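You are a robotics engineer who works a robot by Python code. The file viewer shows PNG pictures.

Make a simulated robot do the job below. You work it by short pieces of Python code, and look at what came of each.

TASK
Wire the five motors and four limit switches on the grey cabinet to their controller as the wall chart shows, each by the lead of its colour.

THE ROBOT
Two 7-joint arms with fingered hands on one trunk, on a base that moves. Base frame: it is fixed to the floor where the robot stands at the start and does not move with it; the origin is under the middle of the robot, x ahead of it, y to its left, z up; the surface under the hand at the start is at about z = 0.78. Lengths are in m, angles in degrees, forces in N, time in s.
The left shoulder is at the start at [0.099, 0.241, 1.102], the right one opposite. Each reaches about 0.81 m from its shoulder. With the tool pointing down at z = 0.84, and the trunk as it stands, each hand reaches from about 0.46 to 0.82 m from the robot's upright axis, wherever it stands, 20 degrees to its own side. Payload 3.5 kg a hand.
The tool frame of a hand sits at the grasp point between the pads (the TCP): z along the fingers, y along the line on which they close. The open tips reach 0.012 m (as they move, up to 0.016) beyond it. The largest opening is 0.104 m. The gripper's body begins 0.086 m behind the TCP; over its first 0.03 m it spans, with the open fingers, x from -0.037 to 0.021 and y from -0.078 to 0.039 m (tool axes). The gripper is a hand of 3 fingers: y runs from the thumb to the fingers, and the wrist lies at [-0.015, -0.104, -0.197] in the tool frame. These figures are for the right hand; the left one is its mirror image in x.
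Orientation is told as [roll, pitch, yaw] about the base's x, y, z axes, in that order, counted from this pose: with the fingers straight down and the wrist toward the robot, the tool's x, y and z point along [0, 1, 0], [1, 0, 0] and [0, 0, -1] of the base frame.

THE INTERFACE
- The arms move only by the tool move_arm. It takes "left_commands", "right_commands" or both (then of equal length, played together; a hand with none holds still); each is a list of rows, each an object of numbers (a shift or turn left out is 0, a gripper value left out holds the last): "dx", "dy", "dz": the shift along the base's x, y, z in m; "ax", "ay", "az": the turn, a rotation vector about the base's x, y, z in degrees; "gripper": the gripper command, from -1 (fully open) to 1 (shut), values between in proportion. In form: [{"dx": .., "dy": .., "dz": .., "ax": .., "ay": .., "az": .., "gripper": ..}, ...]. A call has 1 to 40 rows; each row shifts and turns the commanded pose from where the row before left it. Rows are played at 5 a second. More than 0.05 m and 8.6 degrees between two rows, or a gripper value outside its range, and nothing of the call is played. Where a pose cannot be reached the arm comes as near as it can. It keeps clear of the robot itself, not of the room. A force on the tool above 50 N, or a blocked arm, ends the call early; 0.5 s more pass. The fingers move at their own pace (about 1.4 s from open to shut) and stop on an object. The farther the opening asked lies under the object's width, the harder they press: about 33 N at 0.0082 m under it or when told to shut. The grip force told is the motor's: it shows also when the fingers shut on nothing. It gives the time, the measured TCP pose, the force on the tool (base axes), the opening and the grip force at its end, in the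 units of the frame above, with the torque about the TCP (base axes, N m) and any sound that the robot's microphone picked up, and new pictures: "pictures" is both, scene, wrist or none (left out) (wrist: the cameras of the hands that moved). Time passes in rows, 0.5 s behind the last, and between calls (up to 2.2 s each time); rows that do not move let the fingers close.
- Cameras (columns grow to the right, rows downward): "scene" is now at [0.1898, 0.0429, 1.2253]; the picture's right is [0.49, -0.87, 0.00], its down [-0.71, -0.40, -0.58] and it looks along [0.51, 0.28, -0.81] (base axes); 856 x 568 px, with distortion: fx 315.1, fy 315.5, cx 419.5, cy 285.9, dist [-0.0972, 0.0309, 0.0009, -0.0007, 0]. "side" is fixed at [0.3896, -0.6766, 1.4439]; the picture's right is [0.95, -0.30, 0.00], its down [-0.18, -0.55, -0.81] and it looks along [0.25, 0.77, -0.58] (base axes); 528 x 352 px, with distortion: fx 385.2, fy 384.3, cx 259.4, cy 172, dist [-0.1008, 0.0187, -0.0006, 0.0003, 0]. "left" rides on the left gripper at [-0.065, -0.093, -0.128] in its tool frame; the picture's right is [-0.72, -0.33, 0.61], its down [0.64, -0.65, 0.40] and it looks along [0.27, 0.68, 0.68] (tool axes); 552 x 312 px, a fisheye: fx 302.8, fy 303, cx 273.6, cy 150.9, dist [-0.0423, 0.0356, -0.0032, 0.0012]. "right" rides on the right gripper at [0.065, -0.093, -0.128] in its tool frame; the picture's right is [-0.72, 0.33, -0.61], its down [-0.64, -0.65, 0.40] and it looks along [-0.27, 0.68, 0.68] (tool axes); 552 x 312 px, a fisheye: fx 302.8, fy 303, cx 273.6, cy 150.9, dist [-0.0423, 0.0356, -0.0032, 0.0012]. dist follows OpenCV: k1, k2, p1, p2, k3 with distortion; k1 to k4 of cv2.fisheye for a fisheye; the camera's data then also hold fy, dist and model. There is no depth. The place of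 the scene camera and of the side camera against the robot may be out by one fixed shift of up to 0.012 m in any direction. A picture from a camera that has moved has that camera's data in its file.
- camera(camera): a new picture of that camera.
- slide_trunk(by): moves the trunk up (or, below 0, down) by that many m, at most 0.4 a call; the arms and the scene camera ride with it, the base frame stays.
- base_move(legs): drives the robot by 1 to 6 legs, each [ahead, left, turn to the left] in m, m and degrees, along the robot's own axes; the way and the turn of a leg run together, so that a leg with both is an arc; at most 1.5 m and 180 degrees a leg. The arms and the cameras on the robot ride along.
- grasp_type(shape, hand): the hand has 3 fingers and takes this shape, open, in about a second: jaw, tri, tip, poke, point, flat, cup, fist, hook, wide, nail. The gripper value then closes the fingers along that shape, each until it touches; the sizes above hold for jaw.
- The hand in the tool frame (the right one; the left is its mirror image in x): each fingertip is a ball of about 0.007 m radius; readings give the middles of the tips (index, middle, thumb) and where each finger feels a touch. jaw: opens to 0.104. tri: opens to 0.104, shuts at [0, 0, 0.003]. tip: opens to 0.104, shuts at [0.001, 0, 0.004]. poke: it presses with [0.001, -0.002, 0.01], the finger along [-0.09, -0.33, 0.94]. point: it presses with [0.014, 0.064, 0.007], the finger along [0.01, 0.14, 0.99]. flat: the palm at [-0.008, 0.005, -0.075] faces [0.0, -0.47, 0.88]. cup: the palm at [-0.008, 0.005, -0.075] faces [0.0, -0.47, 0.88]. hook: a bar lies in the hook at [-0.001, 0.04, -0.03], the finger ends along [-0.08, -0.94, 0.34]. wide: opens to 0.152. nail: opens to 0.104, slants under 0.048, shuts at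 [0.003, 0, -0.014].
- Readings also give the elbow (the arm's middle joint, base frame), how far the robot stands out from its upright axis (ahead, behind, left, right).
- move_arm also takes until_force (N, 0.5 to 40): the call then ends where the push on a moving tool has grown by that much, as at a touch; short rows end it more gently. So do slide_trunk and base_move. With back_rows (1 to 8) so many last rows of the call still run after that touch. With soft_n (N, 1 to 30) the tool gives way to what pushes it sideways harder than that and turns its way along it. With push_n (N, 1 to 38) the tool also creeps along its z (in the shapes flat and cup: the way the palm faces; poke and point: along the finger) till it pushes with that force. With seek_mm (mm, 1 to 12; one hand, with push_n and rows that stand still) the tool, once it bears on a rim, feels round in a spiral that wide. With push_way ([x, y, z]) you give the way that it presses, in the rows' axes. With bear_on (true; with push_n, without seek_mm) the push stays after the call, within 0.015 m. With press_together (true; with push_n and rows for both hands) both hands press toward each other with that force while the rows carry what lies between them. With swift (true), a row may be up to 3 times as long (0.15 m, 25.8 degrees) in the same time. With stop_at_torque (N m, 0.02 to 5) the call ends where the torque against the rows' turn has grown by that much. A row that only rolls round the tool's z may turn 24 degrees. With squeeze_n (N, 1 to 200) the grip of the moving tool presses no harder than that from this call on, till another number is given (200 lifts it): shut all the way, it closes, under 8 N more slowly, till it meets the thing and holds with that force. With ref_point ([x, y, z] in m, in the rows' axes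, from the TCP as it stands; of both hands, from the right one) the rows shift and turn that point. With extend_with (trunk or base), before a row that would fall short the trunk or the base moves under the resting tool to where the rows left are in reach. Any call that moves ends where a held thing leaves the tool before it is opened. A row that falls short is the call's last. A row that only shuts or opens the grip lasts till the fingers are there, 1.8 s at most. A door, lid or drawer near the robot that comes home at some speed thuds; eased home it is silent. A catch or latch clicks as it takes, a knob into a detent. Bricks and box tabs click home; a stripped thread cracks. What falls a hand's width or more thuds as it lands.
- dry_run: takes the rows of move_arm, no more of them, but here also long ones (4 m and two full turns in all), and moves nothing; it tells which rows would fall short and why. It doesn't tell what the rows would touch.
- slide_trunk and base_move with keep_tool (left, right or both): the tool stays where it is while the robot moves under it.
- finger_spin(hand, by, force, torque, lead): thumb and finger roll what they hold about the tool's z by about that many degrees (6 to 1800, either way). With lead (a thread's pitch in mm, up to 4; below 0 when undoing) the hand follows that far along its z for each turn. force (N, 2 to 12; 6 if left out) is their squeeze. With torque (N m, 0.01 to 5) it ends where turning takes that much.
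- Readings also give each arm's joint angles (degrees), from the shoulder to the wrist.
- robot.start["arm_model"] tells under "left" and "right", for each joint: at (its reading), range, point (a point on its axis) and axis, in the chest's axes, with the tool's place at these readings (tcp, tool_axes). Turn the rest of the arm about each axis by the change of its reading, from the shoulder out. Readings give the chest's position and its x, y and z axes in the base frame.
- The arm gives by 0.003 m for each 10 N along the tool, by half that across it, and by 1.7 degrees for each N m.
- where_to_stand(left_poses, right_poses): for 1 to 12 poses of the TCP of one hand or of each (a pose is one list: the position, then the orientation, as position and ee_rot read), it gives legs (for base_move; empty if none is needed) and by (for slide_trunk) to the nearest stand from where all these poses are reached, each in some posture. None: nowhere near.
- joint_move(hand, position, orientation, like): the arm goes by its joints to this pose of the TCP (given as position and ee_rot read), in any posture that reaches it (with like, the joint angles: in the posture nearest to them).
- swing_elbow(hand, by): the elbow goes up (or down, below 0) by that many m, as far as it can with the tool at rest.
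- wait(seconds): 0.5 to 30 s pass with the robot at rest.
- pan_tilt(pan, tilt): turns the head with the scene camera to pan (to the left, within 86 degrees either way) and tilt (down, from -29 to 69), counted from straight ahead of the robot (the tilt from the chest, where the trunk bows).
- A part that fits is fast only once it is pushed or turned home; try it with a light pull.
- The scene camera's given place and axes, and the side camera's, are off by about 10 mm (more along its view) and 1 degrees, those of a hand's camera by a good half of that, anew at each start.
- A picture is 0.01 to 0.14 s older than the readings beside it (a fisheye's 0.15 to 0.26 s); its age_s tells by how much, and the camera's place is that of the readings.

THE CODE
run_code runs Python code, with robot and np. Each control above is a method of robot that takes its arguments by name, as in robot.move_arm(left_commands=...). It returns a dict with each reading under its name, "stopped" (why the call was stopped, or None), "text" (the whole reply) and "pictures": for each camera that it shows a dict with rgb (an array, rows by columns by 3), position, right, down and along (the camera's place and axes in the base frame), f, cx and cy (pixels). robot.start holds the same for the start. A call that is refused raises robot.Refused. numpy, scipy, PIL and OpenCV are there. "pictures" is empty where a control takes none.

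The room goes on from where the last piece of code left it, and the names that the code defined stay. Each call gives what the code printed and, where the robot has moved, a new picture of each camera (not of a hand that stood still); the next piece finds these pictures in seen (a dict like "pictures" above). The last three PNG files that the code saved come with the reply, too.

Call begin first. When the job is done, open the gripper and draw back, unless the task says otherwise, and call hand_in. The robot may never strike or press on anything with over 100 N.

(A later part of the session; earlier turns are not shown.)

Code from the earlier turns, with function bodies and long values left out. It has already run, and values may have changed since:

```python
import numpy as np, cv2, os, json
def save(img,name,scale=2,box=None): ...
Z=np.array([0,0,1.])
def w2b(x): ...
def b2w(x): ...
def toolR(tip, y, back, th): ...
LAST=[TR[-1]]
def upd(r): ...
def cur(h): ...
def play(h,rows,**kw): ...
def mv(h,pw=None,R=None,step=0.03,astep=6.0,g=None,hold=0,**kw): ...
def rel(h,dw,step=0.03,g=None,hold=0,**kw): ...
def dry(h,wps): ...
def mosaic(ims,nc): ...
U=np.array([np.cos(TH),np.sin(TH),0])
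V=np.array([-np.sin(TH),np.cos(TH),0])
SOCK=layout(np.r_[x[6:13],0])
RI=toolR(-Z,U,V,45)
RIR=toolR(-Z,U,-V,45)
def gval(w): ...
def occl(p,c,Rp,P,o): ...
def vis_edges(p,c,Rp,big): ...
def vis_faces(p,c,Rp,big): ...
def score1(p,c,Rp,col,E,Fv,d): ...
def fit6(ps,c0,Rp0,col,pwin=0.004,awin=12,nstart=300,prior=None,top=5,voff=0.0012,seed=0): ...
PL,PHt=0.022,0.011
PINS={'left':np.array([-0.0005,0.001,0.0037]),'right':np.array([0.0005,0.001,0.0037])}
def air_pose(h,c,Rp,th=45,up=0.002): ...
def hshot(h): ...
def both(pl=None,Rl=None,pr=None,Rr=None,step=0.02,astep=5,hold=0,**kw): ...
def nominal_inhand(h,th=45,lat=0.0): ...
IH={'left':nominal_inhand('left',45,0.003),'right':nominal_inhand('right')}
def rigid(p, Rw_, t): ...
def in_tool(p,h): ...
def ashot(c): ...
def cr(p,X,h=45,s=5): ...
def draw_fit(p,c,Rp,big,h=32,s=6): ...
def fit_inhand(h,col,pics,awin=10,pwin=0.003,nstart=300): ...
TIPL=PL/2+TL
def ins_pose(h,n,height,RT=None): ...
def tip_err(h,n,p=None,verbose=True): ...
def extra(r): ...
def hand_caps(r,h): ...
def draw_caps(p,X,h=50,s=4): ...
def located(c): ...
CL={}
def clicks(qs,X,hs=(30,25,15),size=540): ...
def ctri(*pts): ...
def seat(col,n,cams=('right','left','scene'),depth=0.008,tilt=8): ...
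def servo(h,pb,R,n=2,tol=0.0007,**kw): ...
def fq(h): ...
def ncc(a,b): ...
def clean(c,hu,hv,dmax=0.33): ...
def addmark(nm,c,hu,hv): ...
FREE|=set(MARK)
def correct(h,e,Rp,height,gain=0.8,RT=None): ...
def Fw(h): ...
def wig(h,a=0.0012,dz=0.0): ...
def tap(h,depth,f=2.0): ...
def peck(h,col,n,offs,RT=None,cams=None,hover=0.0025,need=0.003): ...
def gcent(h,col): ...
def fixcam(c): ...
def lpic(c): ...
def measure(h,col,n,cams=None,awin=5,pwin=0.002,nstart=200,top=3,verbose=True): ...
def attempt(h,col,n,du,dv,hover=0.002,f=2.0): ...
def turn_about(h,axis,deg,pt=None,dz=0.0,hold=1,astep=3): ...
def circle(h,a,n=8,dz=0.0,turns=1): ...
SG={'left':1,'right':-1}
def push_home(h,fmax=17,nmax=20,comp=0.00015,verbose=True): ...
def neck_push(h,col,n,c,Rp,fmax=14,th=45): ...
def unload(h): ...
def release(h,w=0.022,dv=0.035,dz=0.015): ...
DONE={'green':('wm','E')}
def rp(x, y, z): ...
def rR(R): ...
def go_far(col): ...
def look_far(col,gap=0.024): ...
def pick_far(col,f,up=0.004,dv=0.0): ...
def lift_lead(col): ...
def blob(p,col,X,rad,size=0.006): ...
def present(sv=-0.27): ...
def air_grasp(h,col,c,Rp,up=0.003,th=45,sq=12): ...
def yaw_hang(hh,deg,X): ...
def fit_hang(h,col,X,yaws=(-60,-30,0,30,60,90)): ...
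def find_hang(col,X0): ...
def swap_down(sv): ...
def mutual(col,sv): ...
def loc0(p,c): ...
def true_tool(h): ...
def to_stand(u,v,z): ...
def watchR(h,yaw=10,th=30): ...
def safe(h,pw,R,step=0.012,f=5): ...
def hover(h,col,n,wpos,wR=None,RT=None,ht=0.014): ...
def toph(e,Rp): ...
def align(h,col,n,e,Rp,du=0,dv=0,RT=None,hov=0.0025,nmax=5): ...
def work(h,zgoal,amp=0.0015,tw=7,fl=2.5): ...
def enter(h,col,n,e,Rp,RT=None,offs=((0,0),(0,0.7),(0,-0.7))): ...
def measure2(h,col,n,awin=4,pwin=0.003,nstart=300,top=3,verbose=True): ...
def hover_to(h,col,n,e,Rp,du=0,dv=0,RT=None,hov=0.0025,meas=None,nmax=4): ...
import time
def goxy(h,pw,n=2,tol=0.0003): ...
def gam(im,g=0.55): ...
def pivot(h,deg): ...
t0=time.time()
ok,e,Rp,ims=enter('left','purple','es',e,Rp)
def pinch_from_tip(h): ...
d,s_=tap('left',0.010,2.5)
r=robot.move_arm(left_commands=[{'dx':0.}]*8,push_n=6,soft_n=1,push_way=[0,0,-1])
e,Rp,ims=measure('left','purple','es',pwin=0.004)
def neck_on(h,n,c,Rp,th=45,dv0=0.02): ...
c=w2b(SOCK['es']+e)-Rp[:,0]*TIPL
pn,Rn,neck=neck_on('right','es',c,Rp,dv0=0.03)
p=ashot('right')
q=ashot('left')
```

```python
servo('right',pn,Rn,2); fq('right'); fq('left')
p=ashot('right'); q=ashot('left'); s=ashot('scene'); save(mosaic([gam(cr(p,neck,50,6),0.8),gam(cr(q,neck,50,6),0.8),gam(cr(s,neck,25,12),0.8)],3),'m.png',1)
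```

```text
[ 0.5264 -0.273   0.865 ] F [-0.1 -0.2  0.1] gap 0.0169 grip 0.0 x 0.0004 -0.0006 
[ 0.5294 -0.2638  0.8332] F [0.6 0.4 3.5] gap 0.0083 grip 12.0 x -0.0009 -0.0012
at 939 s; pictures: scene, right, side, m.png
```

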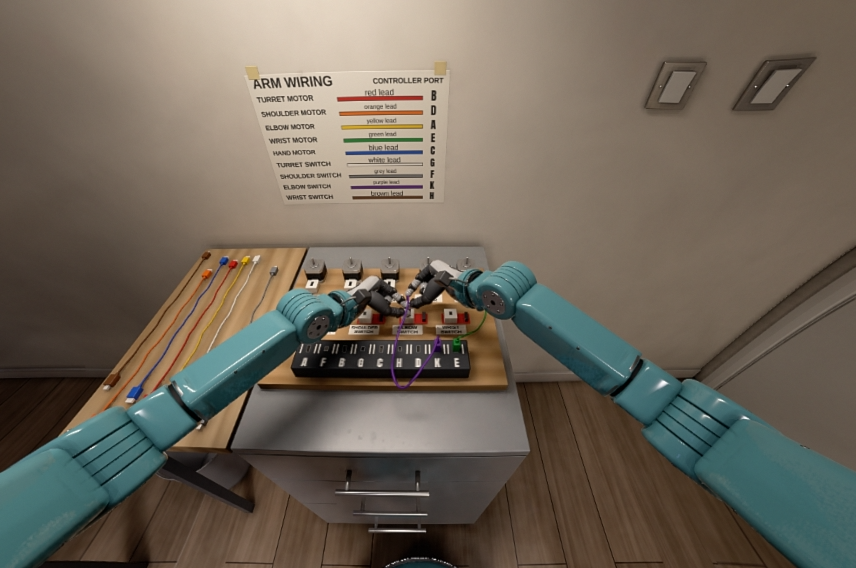

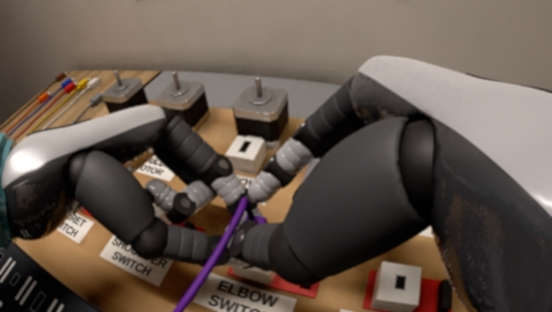

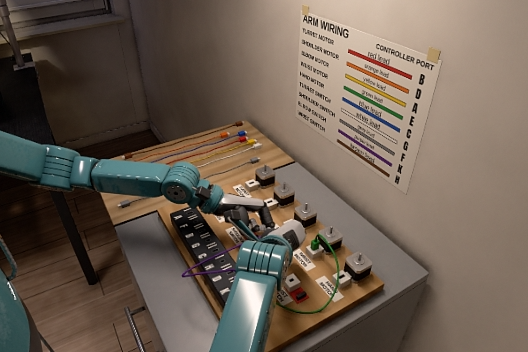

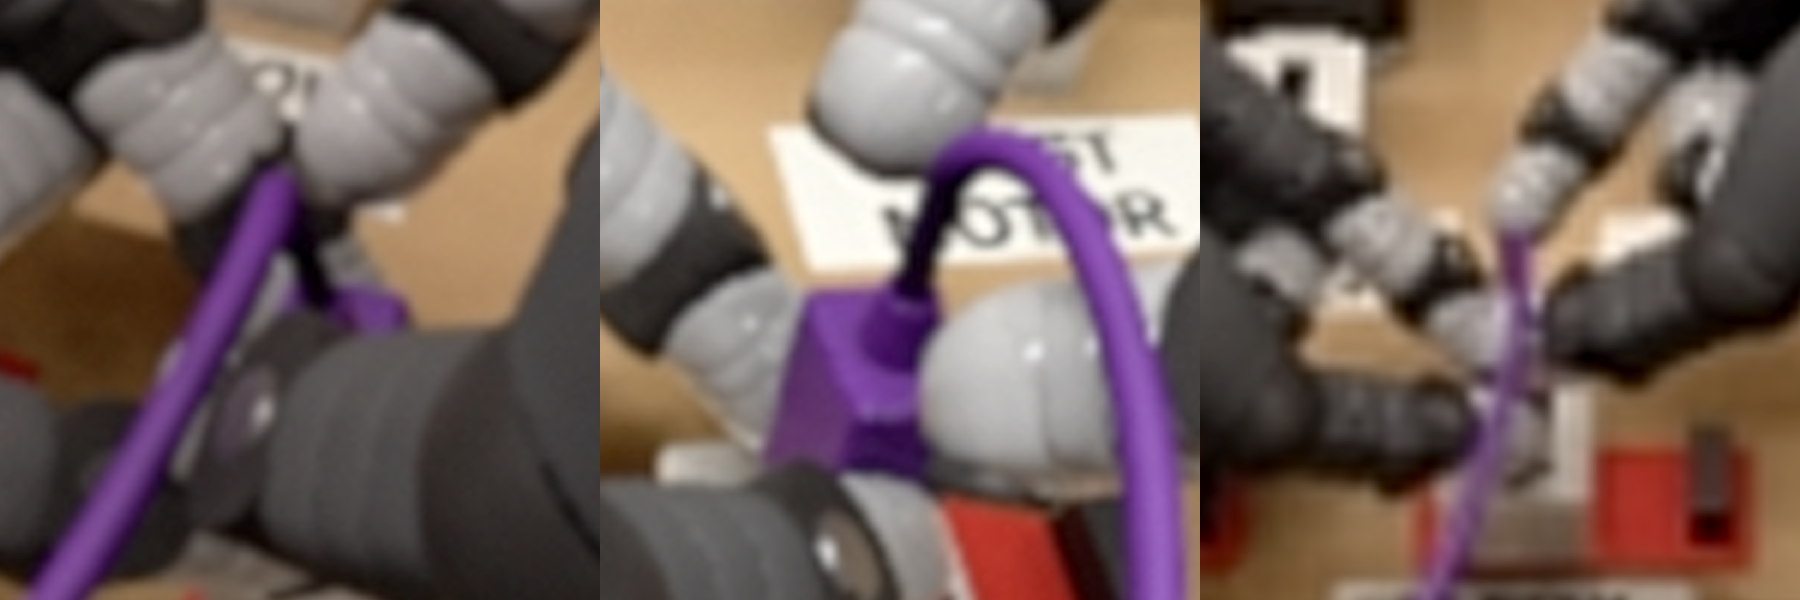

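```python
play('right',[{'gripper':1.0},{'dx':0.},{'dx':0.}],squeeze_n=8); fq('right'); fq('left')
d,s_=tap('right',0.008,2.0); print(d,s_); fq('right'); fq('left')
q=ashot('left'); a=gam(cr(q,neck,50,6),0.8)
for i in range(5):
    r=robot.move_arm(right_commands=[{'dz':-0.001}]+[{'dx':0.}]*3); upd(r)
    print(b2w(cur('right')[0]),Fw('right').round(1),'L',b2w(cur('left')[0]),Fw('left').round(1),extra(r))
    if Fw('right')[2]>6: break
q=ashot('left'); b=gam(cr(q,neck,50,6),0.8); save(mosaic([a,b],2),'m.png',1)
```

```text
[ 0.5274 -0.273   0.865 ] F [ 0.3 -0.2  0.9] gap 0.0 grip 7.9 x 0.0008 0.0004 
[ 0.5293 -0.2636  0.8332] F [0.5 0.7 3.6] gap 0.0083 grip 12.2 x -0.0009 -0.0012 
-0.00029999999999996696 True
[ 0.5276 -0.2734  0.8653] F [ 0.5 -0.   2.2] gap 0.0 grip 8.0 x 0.0009 -0.0001 ["stopped in row 3 (right hand): the force on the tool changed by as much as was asked; the commanded pose now lies on the row's line, as far along as the tool got"]
[ 0.5292 -0.2638  0.8335] F [0.3 0.  2.1] gap 0.0083 grip 12.0 x -0.0009 -0.0012 ["stopped in row 3 (right hand): the force on the tool changed by as much as was asked; the commanded pose now lies on the row's line, as far along as the tool got"]
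[ 0.5278 -0.2732  0.8649] [0.6 0.  3. ] L [ 0.5292 -0.2638  0.8335] [ 0.6 -0.4  0.9] []
[ 0.5272 -0.2727  0.8646] [ 0.4 -0.7  3.9] L [ 0.5292 -0.2637  0.8335] [0.8 0.2 0.8] []
[ 0.5265 -0.2733  0.866 ] [0.3 0.1 5.5] L [ 0.5292 -0.2637  0.8335] [ 0.9 -0.1  0.9] []
[ 0.5263 -0.2727  0.8653] [0.7 0.5 5.7] L [ 0.5292 -0.2639  0.8333] [ 1.2 -0.3  0.1] []
[ 0.5273 -0.2727  0.8646] [0.1 0.9 6. ] L [ 0.5292 -0.264   0.8333] [ 1.4 -0.8  0.6] []
at 946 s; pictures: scene, right, side, m.png
```

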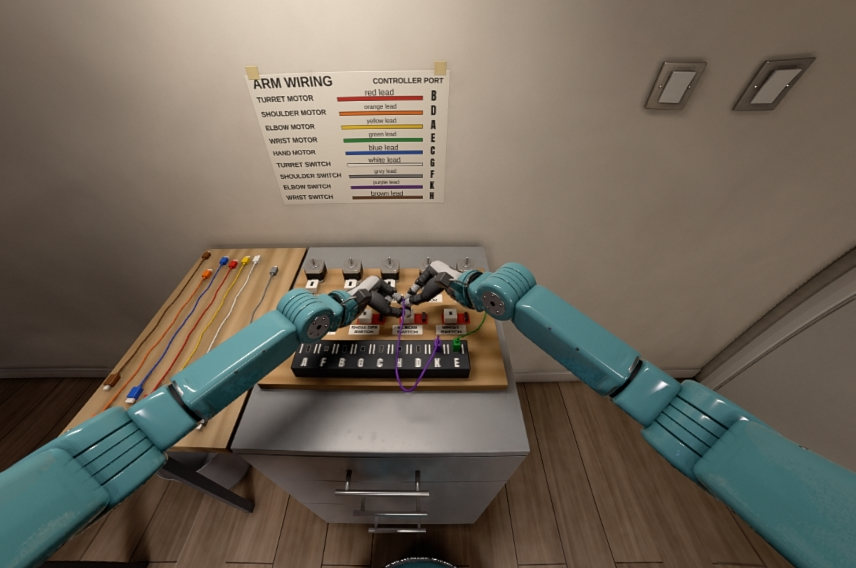

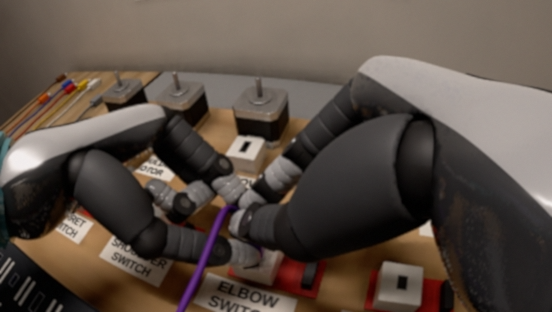

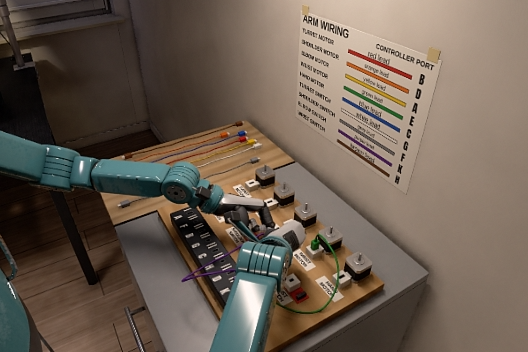

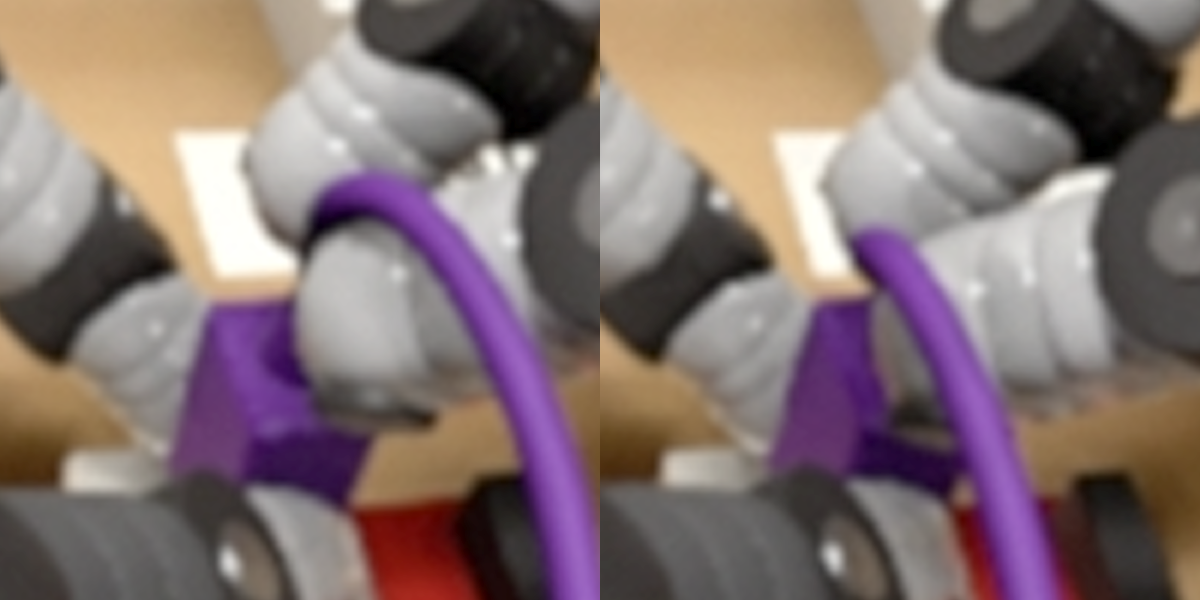

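```python
def pr2(tag): print(tag,'R',(b2w(cur('right')[0])*1e3).round(1),Fw('right').round(1),'L',(b2w(cur('left')[0])*1e3).round(1),Fw('left').round(1),b2w(LAST[0]['left_torque']).round(2),extra(LAST[0]))
for d in [(-0.0015,0),(-0.001,0),(0.0025,0),(0,0.0015),(0,-0.003),(0,0.0015)]:
    rel('left',(d[0],d[1],0),step=0.001,hold=4); pr2(d)
    if Fw('right')[2]<4: break
q=ashot('left'); b=gam(cr(q,neck,50,6),0.8); save(mosaic([a,b],2),'m.png',1)
```

```text
(-0.0015, 0) R [ 527.2 -272.6  864.5] [0.1 0.5 6.1] L [ 528.8 -264.1  833.2] [ 2.9 -1.   1.4] [ 0.   -0.08  0.  ] []
(-0.001, 0) R [ 527.3 -272.5  864.5] [-0.3  1.2  6.2] L [ 527.5 -263.   833.3] [ 4.9 -2.8 -0.1] [-0.02 -0.04 -0.01] []
(0.0025, 0) R [ 527.4 -272.8  864.3] [0.7 0.5 5.6] L [ 528.9 -263.2  833.9] [-0.8 -0.3 -0.1] [ 0.03 -0.01  0.  ] []
(0, 0.0015) R [ 527.1 -272.4  864.2] [0.4 1.1 5.3] L [ 529.6 -262.   833.4] [ 0.  -3.1 -1.5] [ 0.02 -0.05  0.05] []
(0, -0.003) R [ 527.  -272.9  862.1] [-0.   0.2  5.4] L [ 529.6 -261.7  833.2] [-0.2  0.7 -0.4] [ 0.03  0.   -0.02] []
(0, 0.0015) R [ 527.1 -273.   862.1] [0.3 0.1 5.2] L [ 529.6 -261.6  833. ] [ 0.8  0.5 -1.2] [0.05 0.02 0.01] []
at 955 s; pictures: scene, side, m.png
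```

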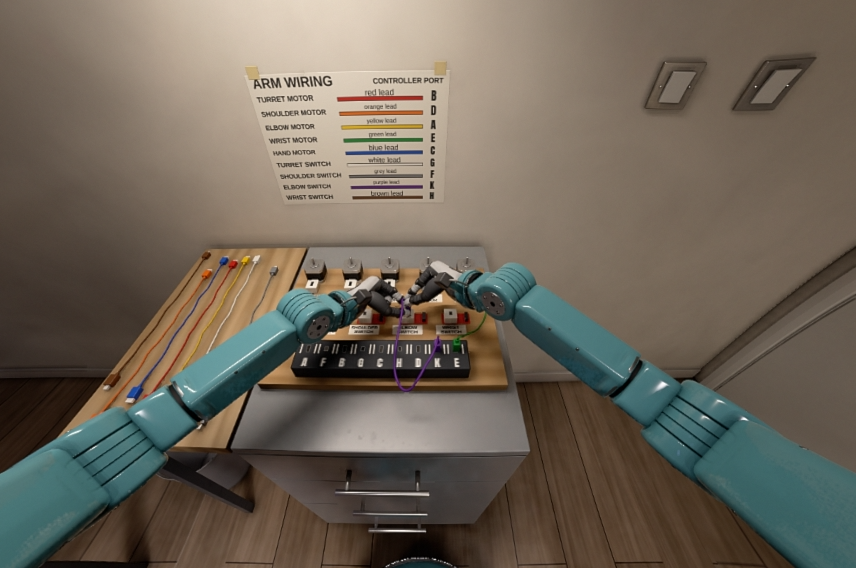

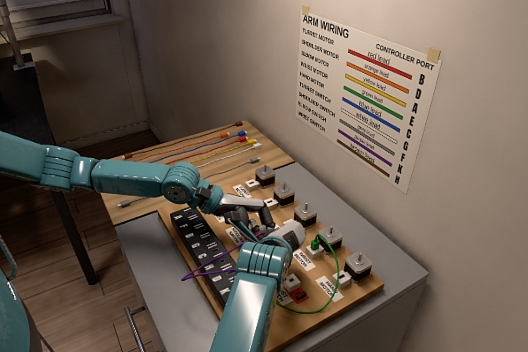

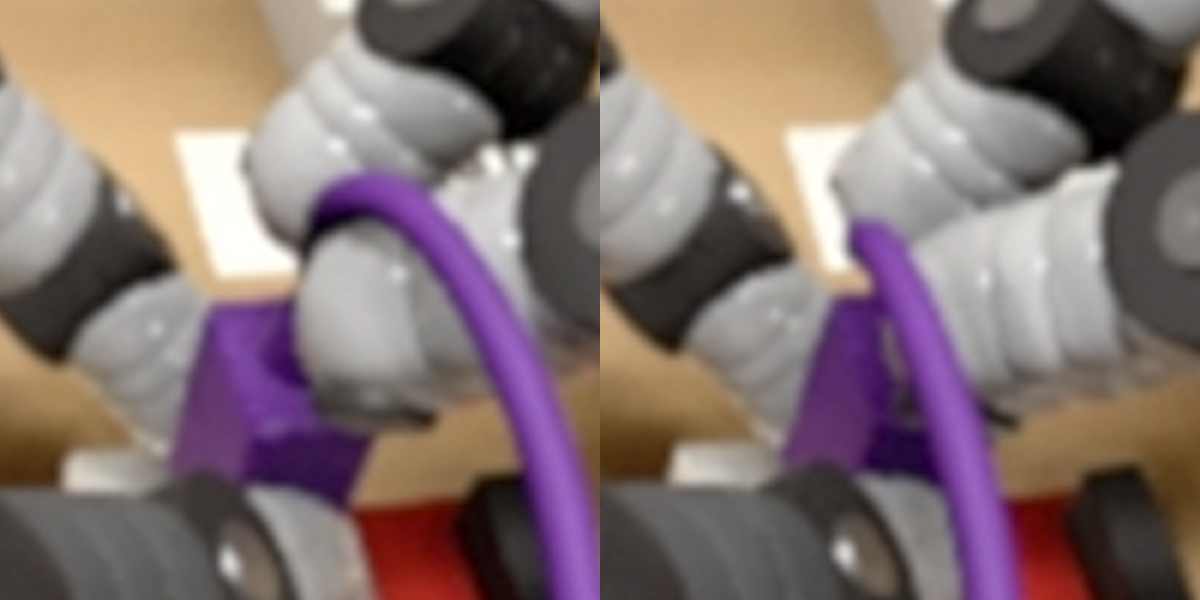

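```python
def two(dl,dr,hold=3):
    a=w2b(dl); b=w2b(dr)
    r=robot.move_arm(left_commands=[dict(dx=float(a[0]),dy=float(a[1]),dz=float(a[2]))]+[{'dx':0.}]*hold,right_commands=[dict(dx=float(b[0]),dy=float(b[1]),dz=float(b[2]))]+[{'dx':0.}]*hold); upd(r); return r
for i in range(6):
    FL,FR=Fw('left'),Fw('right')
    two((np.clip(FL[0]*0.0003,-0.0005,0.0005),np.clip(FL[1]*0.0003,-0.0005,0.0005),-0.001 if FL[2]<1.5 else 0),(0,0,-0.001 if FR[2]<7 else 0)); pr2(i)
    if cur('left')[0][2]<0.8305: break
q=ashot('left'); b=gam(cr(q,neck,50,6),0.8); p=ashot('right'); save(mosaic([b,gam(cr(p,neck,50,6),0.8)],2),'m.png',1)
```

```text
0 R [ 527.3 -273.   861.8] [ 0.3 -0.2  5. ] L [ 529.8 -261.5  832.8] [-0.5  0.8  0.2] [ 0.03 -0.03  0.03] []
1 R [ 528.4 -273.4  861.2] [0.  0.7 6.7] L [ 528.8 -263.2  833.2] [ 1.3 -0.7  0.7] [ 0.02 -0.04 -0.02] []
2 R [ 528.5 -273.   860.7] [-0.1  1.   6.8] L [ 529.7 -260.8  832.5] [1.4 0.1 2.4] [-0.02  0.03 -0.01] []
3 R [ 527.6 -272.8  861.5] [0.7 0.7 7.4] L [ 530.  -260.9  832.3] [ 0.3 -0.6  2.4] [0.01 0.04 0.02] []
4 R [ 527.6 -272.8  861.4] [1.  0.9 7.6] L [ 530.1 -260.8  832.3] [-0.7 -0.4  1.8] [-0.02  0.01  0.02] []
5 R [ 527.6 -272.7  861.4] [0.5 1.  7.7] L [ 529.8 -260.7  832.2] [ 1.3 -0.4  1.9] [ 0.01 -0.02  0.01] []
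at 960 s; pictures: scene, side, m.png
```

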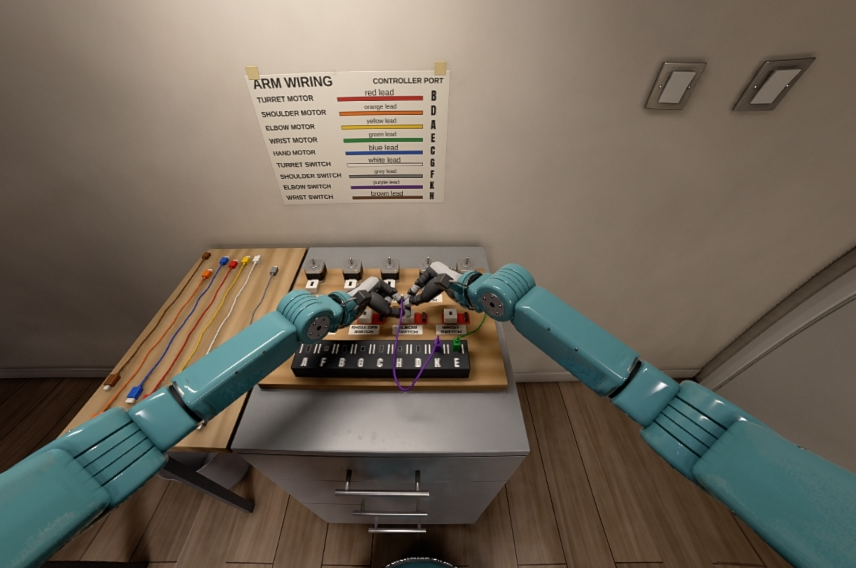

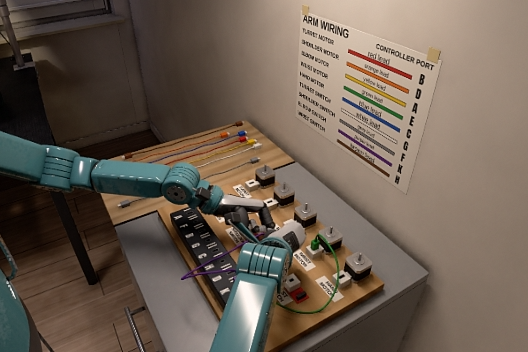

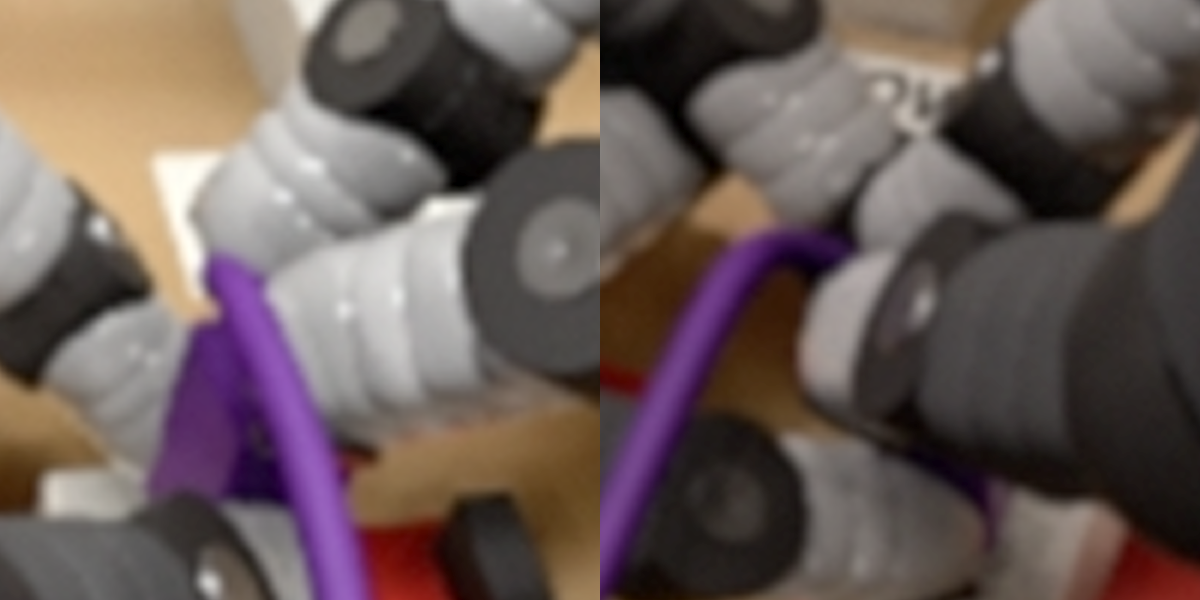

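```python
print(LAST[0]['right_touch'],LAST[0]['right_fingertips'],LAST[0]['left_touch'])
rel('left',(0,-0.001,0.0005),hold=3); pr2('back')
z0=cur('right')[0][2]
tot=0
for a_ in (-3,-3,-3,-3,12,3,3):
    turn_about('left',Z,a_,hold=4); tot+=a_; pr2(tot)
    if Fw('right')[2]+Fw('left')[2]<5.5: break
CL['tw']=tot
q=ashot('left'); b=gam(cr(q,neck,50,6),0.8); p=ashot('right'); save(mosaic([b,gam(cr(p,neck,50,6),0.8)],2),'m.png',1)
```

```text
[[-0.0038, 0.0024, 0.0069], None, None] [[0.0013, 0.006, 0.0046], [-0.009, -0.0025, -0.0596], [0.0, -0.0073, 0.0022]] [[-0.0018, 0.0039, 0.0034], None, [-0.003, -0.0105, 0.002]]
back R [ 527.6 -272.8  861.3] [0.6 0.3 7.7] L [ 529.7 -261.1  832.2] [1.3 1.  2.4] [ 0.01 -0.02  0.01] []
-3 R [ 528.7 -273.2  860.9] [0.5 0.1 7. ] L [ 529.7 -263.4  830.9] [0.5 1.9 1.8] [ 0.04 -0.02  0.  ] []
-6 R [ 528.8 -273.4  860.9] [ 0.6 -0.4  6.7] L [ 530.  -264.1  831.8] [-0.9  2.3  0.9] [ 0.01 -0.   -0.01] []
-9 R [ 528.9 -273.4  860.8] [ 1.3 -0.2  6.3] L [ 531.7 -263.5  831.3] [-2.9  2.3 -0.7] [-0.   -0.01 -0.01] []
-12 R [ 528.6 -273.3  860.8] [ 0.1 -0.4  6.8] L [ 531.6 -263.7  831.6] [-2.   2.4 -0.8] [ 0.04  0.02 -0.02] []
0 R [ 528.2 -273.1  860.4] [-0.2 -0.2  6.3] L [ 531.3 -263.8  832. ] [-1.1  2.4  0.8] [-0.01  0.01  0.  ] []
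3 R [ 527.6 -273.2  860.8] [0.3 0.2 5.4] L [ 530.  -263.9  831.9] [-1.6  1.3  1. ] [ 0.01  0.02 -0.06] []
6 R [ 527.6 -272.9  860.9] [1.1 0.8 5.3] L [ 529.  -264.4  831.5] [-2.4  0.8  2.1] [ 0.01 -0.   -0.07] []
at 971 s; pictures: scene, left, side, m.png
```

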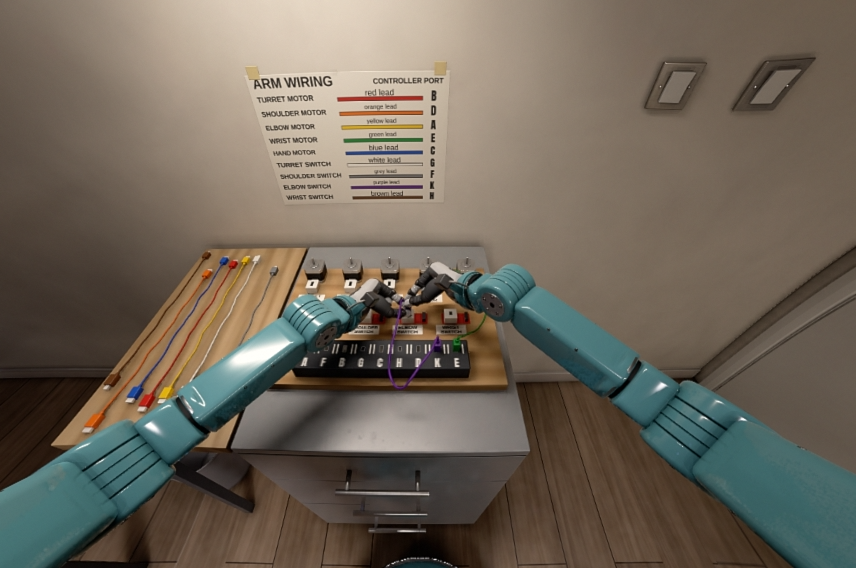

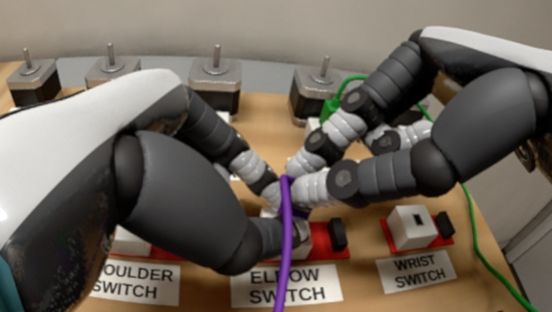

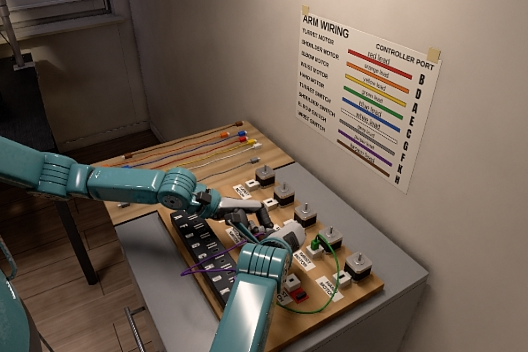

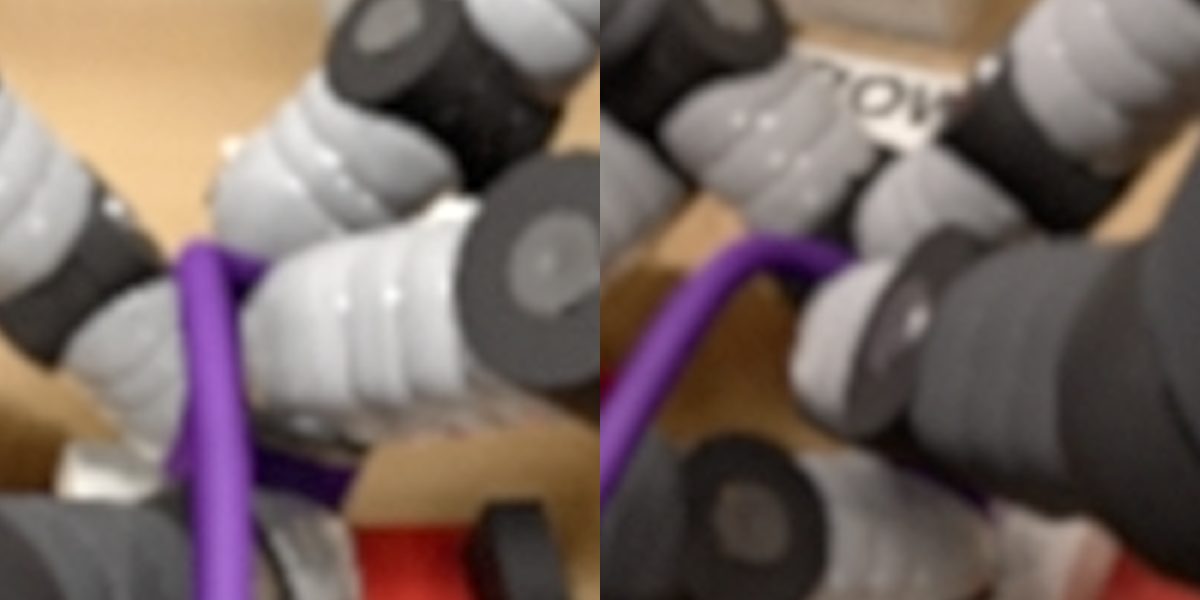

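```python
turn_about('left',Z,-CL['tw'],hold=2); CL['tw']=0
play('left',[{'gripper':gval(0.022)},{'dx':0.},{'dx':0.}]); pr2('open')
r=rel('left',(0,0.03,0.012),step=0.005,until_force=4); pr2('away')
mv('left',(0.525,-0.175,0.885),watchR('left'),hold=3); pr2('watch')
c,Rp,ims=seat('purple','es',cams=('left','scene'),depth=0.004,tilt=12); save(mosaic(ims,2),'m.png',1.6)
```

```text
open R [ 527.5 -273.1  860.8] [0.9 0.3 5.5] L [ 530.6 -263.5  830.2] [-0.2  0.3  0.7] [-0.02 -0.01 -0.02] []
away R [ 527.5 -273.1  860.8] [ 0.8 -0.3  5.7] L [ 531.  -233.5  842.7] [ 0.3 -0.2  0.6] [ 0.01  0.05 -0.01] []
watch R [ 527.5 -273.1  860.8] [0.2 0.1 5.9] L [ 525.7 -174.9  883.9] [0.2 0.1 0.3] [0.   0.01 0.02] []
purple es top mm [ 0.  -1.9 27.1] ang [ 2.9 -1.3  6.3] score [0.264, 0.259, 0.258]
at 977 s; pictures: scene, left, side, m.png
```

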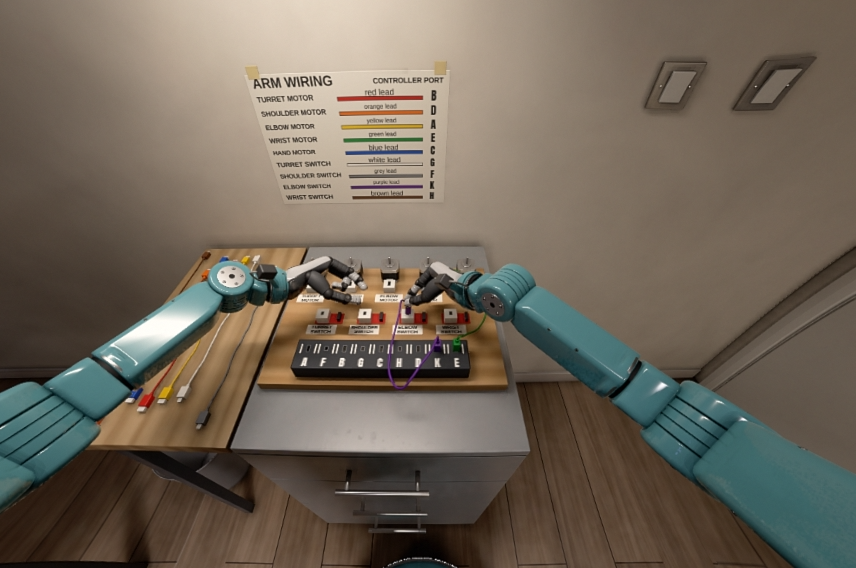

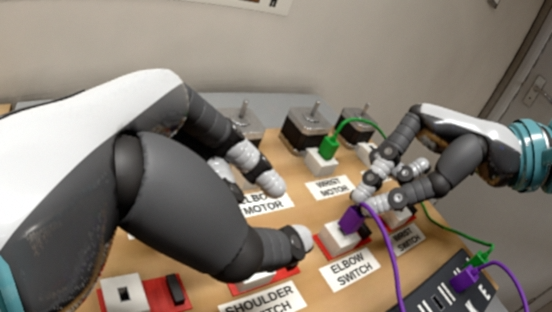

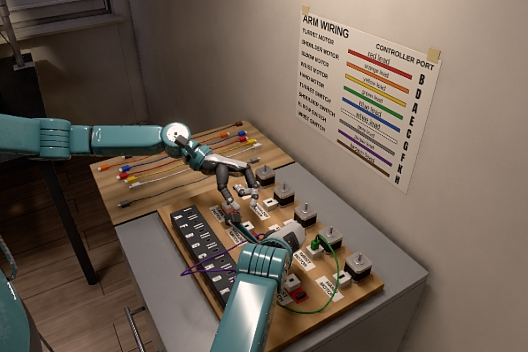

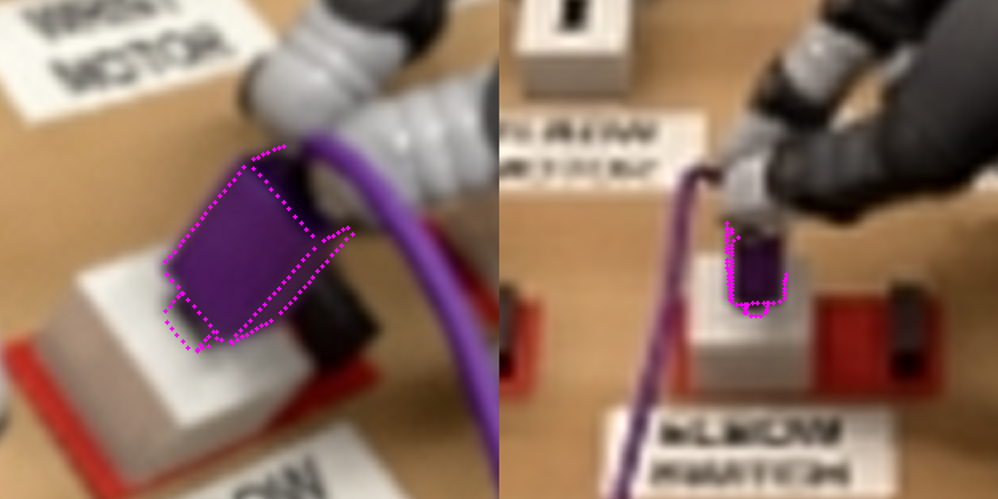

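```python
rel('right',(0,0.0015,0),step=0.001,hold=3); fq('right')
circle('right',0.0022); fq('right')
c,Rp,ims=seat('purple','es',cams=('left','scene'),depth=0.004,tilt=8); save(mosaic(ims,2),'m.png',1.6)
```

```text
[ 0.5268 -0.2703  0.8604] F [ 0.5 -0.1  6.8] gap 0.0 grip 5.0 x 0.0013 0.0011 
[ 0.5271 -0.2704  0.8599] F [0.3 0.2 6.1] gap 0.0 grip 5.0 x 0.0013 0.0011 
purple es top mm [ 0.4 -1.2 26.1] ang [ 1.2 -0.7  6.1] score [0.288, 0.287, 0.286]
at 981 s; pictures: scene, side, m.png
```

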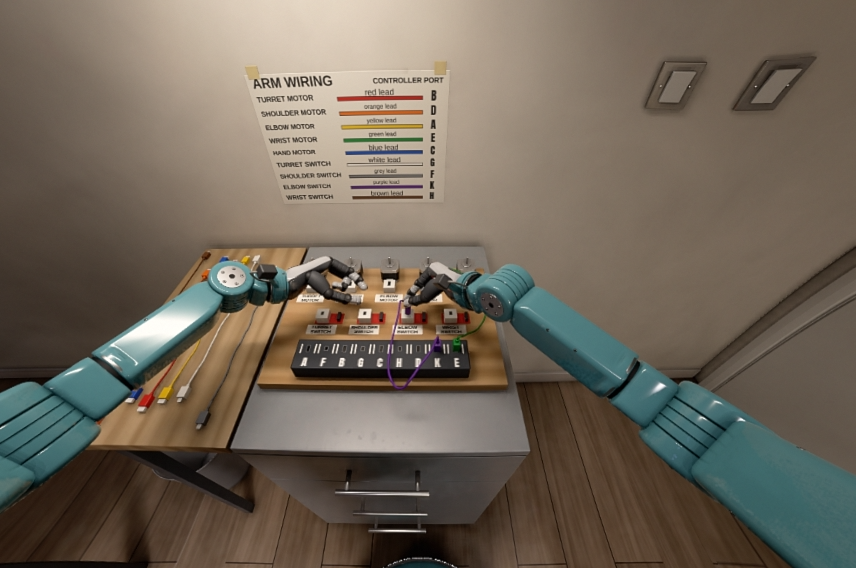

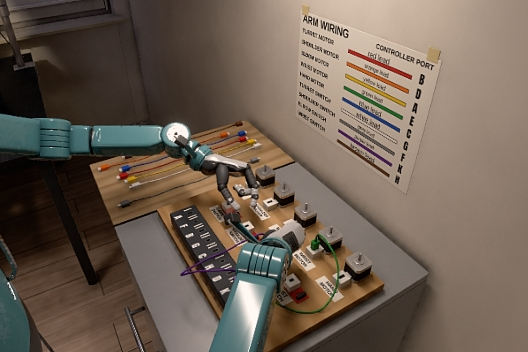

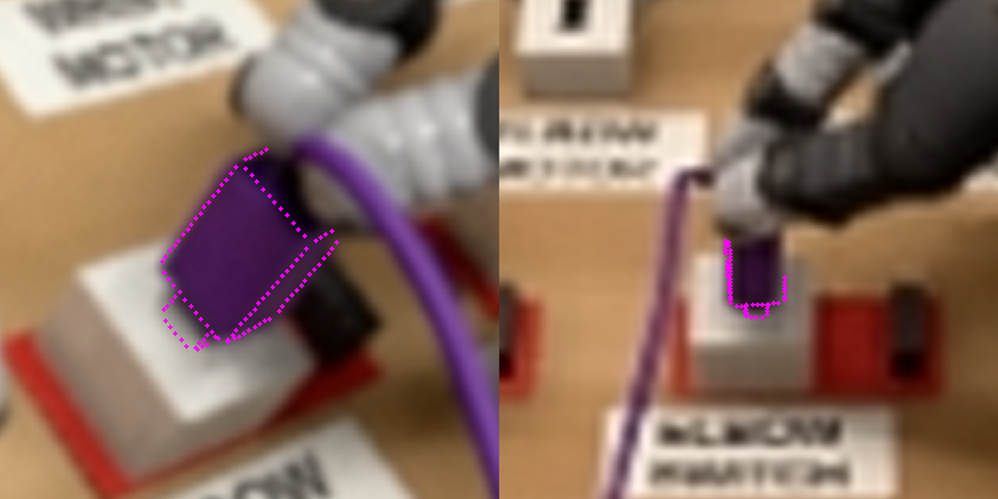

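```python
sn=push_home('right',fmax=14,comp=0.00003); print(sn)
c,Rp,ims=seat('purple','es',cams=('left','scene'),depth=0.008 if sn else 0.005,tilt=8); save(mosaic(ims,2),'m.png',1.6)
```

```text
push [6.9, 8.0, 8.2, 7.8, ['heard: snap']]
[ 0.526  -0.2728  0.8561] F [ 0.4 -0.   7.8] gap 0.0 grip 5.8 x 0.0013 0.0019 ['heard: snap']
True
purple es top mm [ 0.4 -1.6 23.9] ang [ 3.1 -0.4  6.8] score [0.298, 0.296, 0.289]
at 984 s; pictures: scene, side, m.png
```

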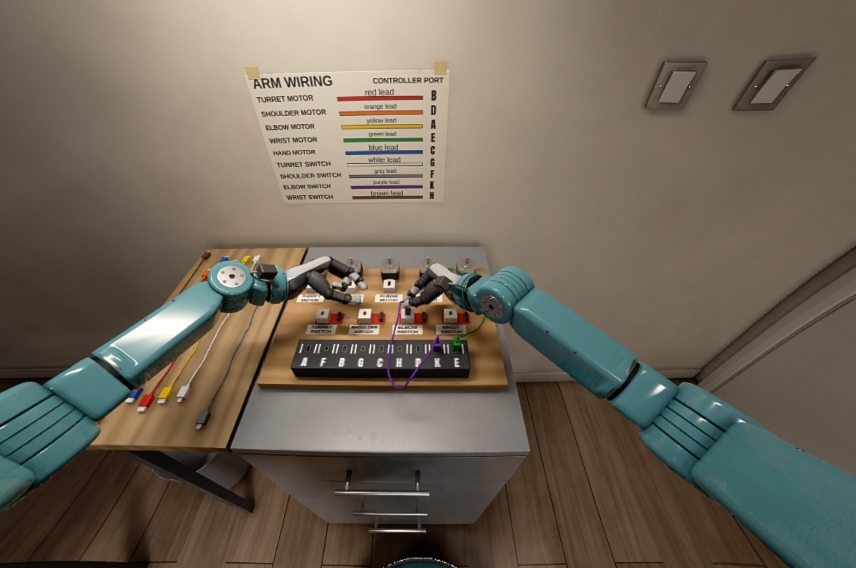

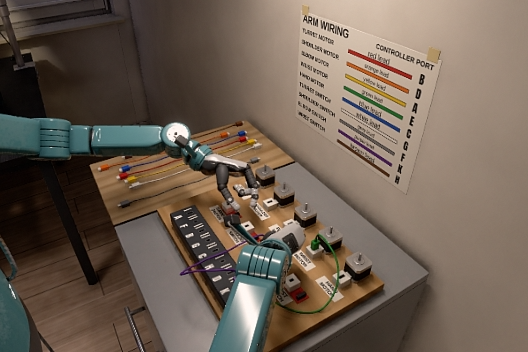

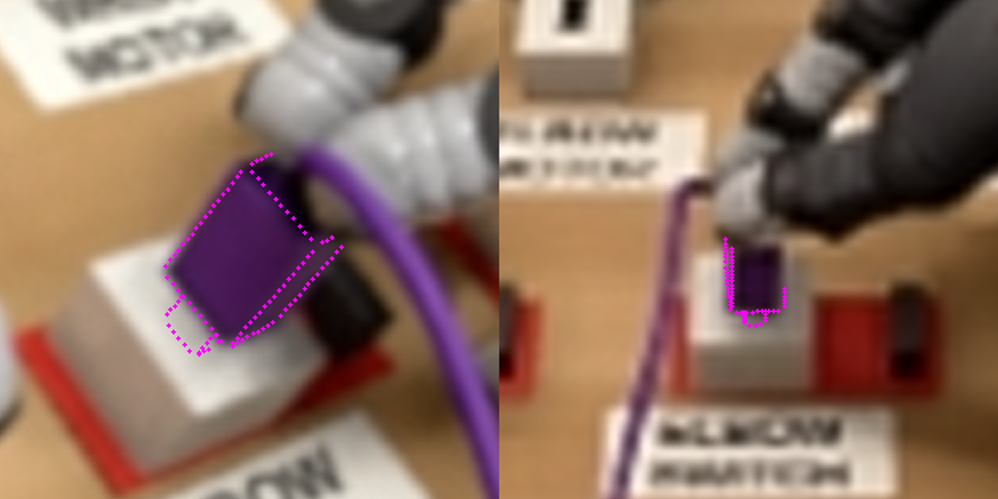

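```python
for i in range(3):
    rel('right',(0,0,-0.001),hold=3); fq('right')
    if Fw('right')[2]>11: break
unload('right'); play('right',[{'gripper':gval(0.018)},{'dx':0.}])
r=rel('right',(0,-0.035,0.015),step=0.006,until_force=4); print(extra(r))
mv('right',(0.52,-0.375,0.90),watchR('right'),hold=3)
FREE.discard('es')
c,Rp,ims=seat('purple','es'); save(mosaic(ims,3),'m.png',1.3); DONE['purple']=('es','K')
```

```text
[ 0.5265 -0.2725  0.8557] F [0.7 0.1 7.9] gap 0.0 grip 5.1 x 0.0013 0.0019 
[ 0.5268 -0.2712  0.8555] F [0.1 0.7 9.5] gap 0.0 grip 5.5 x 0.0016 0.0019 
[ 0.5272 -0.2711  0.8564] F [0.1 1.3 9.3] gap 0.0 grip 4.8 x 0.0016 0.0019 
[]
purple es top mm [-0.5 -0.3 22.7] ang [ 1.2 -1.5  1.3] score [0.213, 0.213, 0.212]
at 996 s; pictures: scene, right, side, m.png
```

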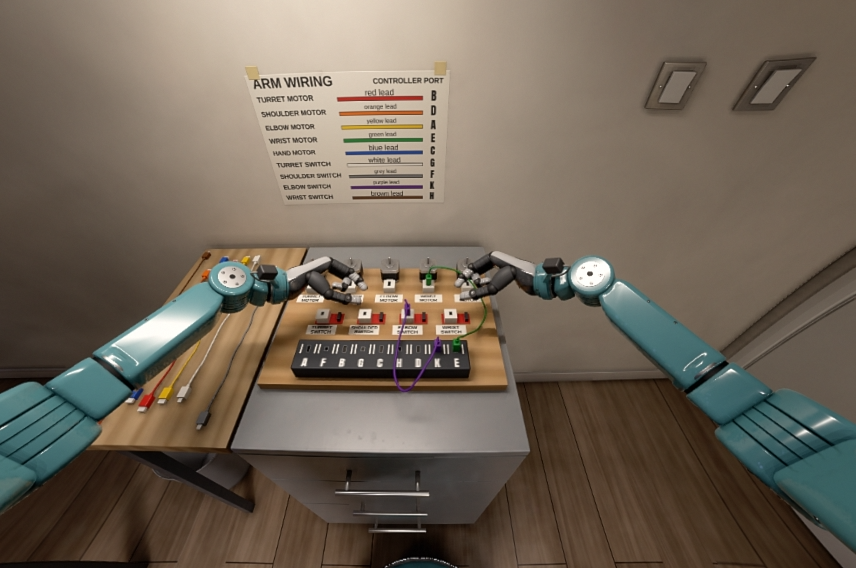

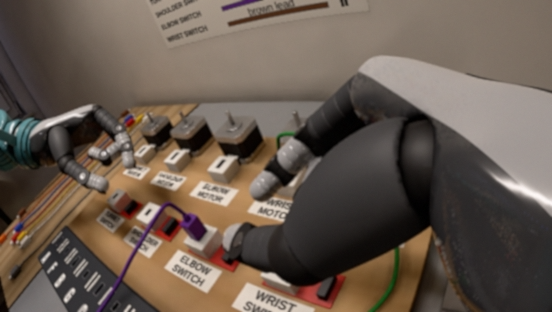

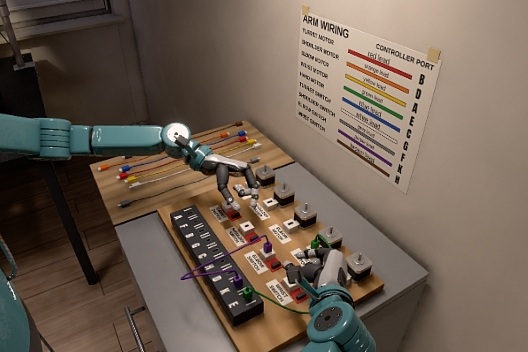

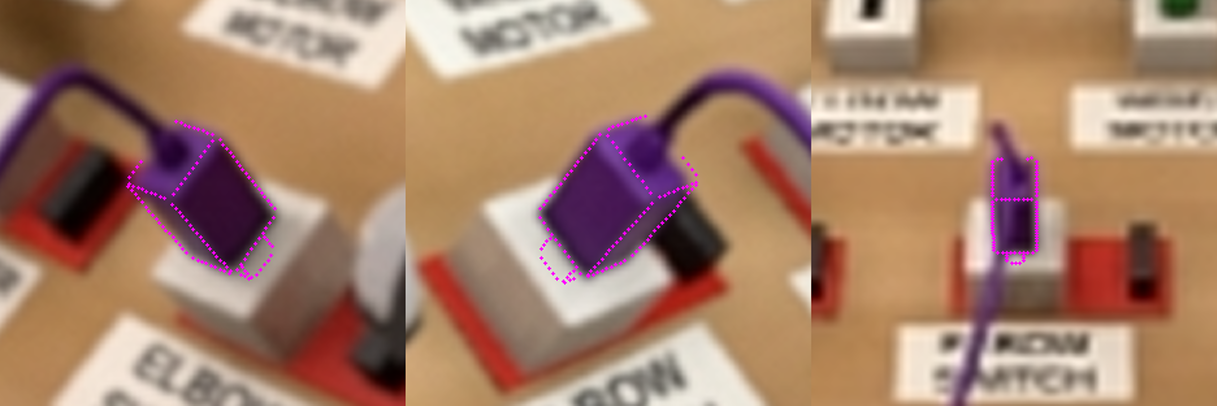

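```python
t0=time.time()
both((0.53,-0.12,0.98),RI,(0.53,-0.45,0.98),RIR); both((0.42,-0.08,1.06),RI,(0.40,-0.55,1.06),RIR)
go_far('brown'); f=look_far('brown',0.024); print(f,time.time()-t0)
```

```text
left w [0.6    0.3108 0.9947] rot [45.0, -0.1, -76.8] F [ 1.2 -0.5  0.3] gap 0.0229 grip 0.0 q [39, 94, -21, 119, 93, -37, -56] elb [0.26 0.6  1.13]
right w [ 0.2176 -0.2807  1.0457] rot [44.9, -0.1, -7.2] F [ 0.1  0.4 -1. ] gap 0.0177 grip 0.0 q [73, 116, -54, 132, 136, -39, 20] elb [-0.21 -0.35  1.18]
stand [ -0.0373   0.1402 -20.5276   1.11  ] t 1014.4
[ 0.3909  0.7734  0.3133 -1.0529] [ 0.3829  0.774   0.3127 -3.3839]
left w [0.7704 0.3124 0.8369] rot [45.3, -0.4, -76.8] F [-0.4 -0.1  0.1] gap 0.0216 grip 0.1 q [55, 48, -25, 64, 85, -50, -100] elb [0.37 0.48 0.97]
stand [ -0.0372   0.1401 -20.5276   1.1104] t 1017.9
[ 0.3869  0.7737  0.313  -2.2184] 30.46804451942444
at 1018 s; pictures: scene, right, left, side, a.png
```

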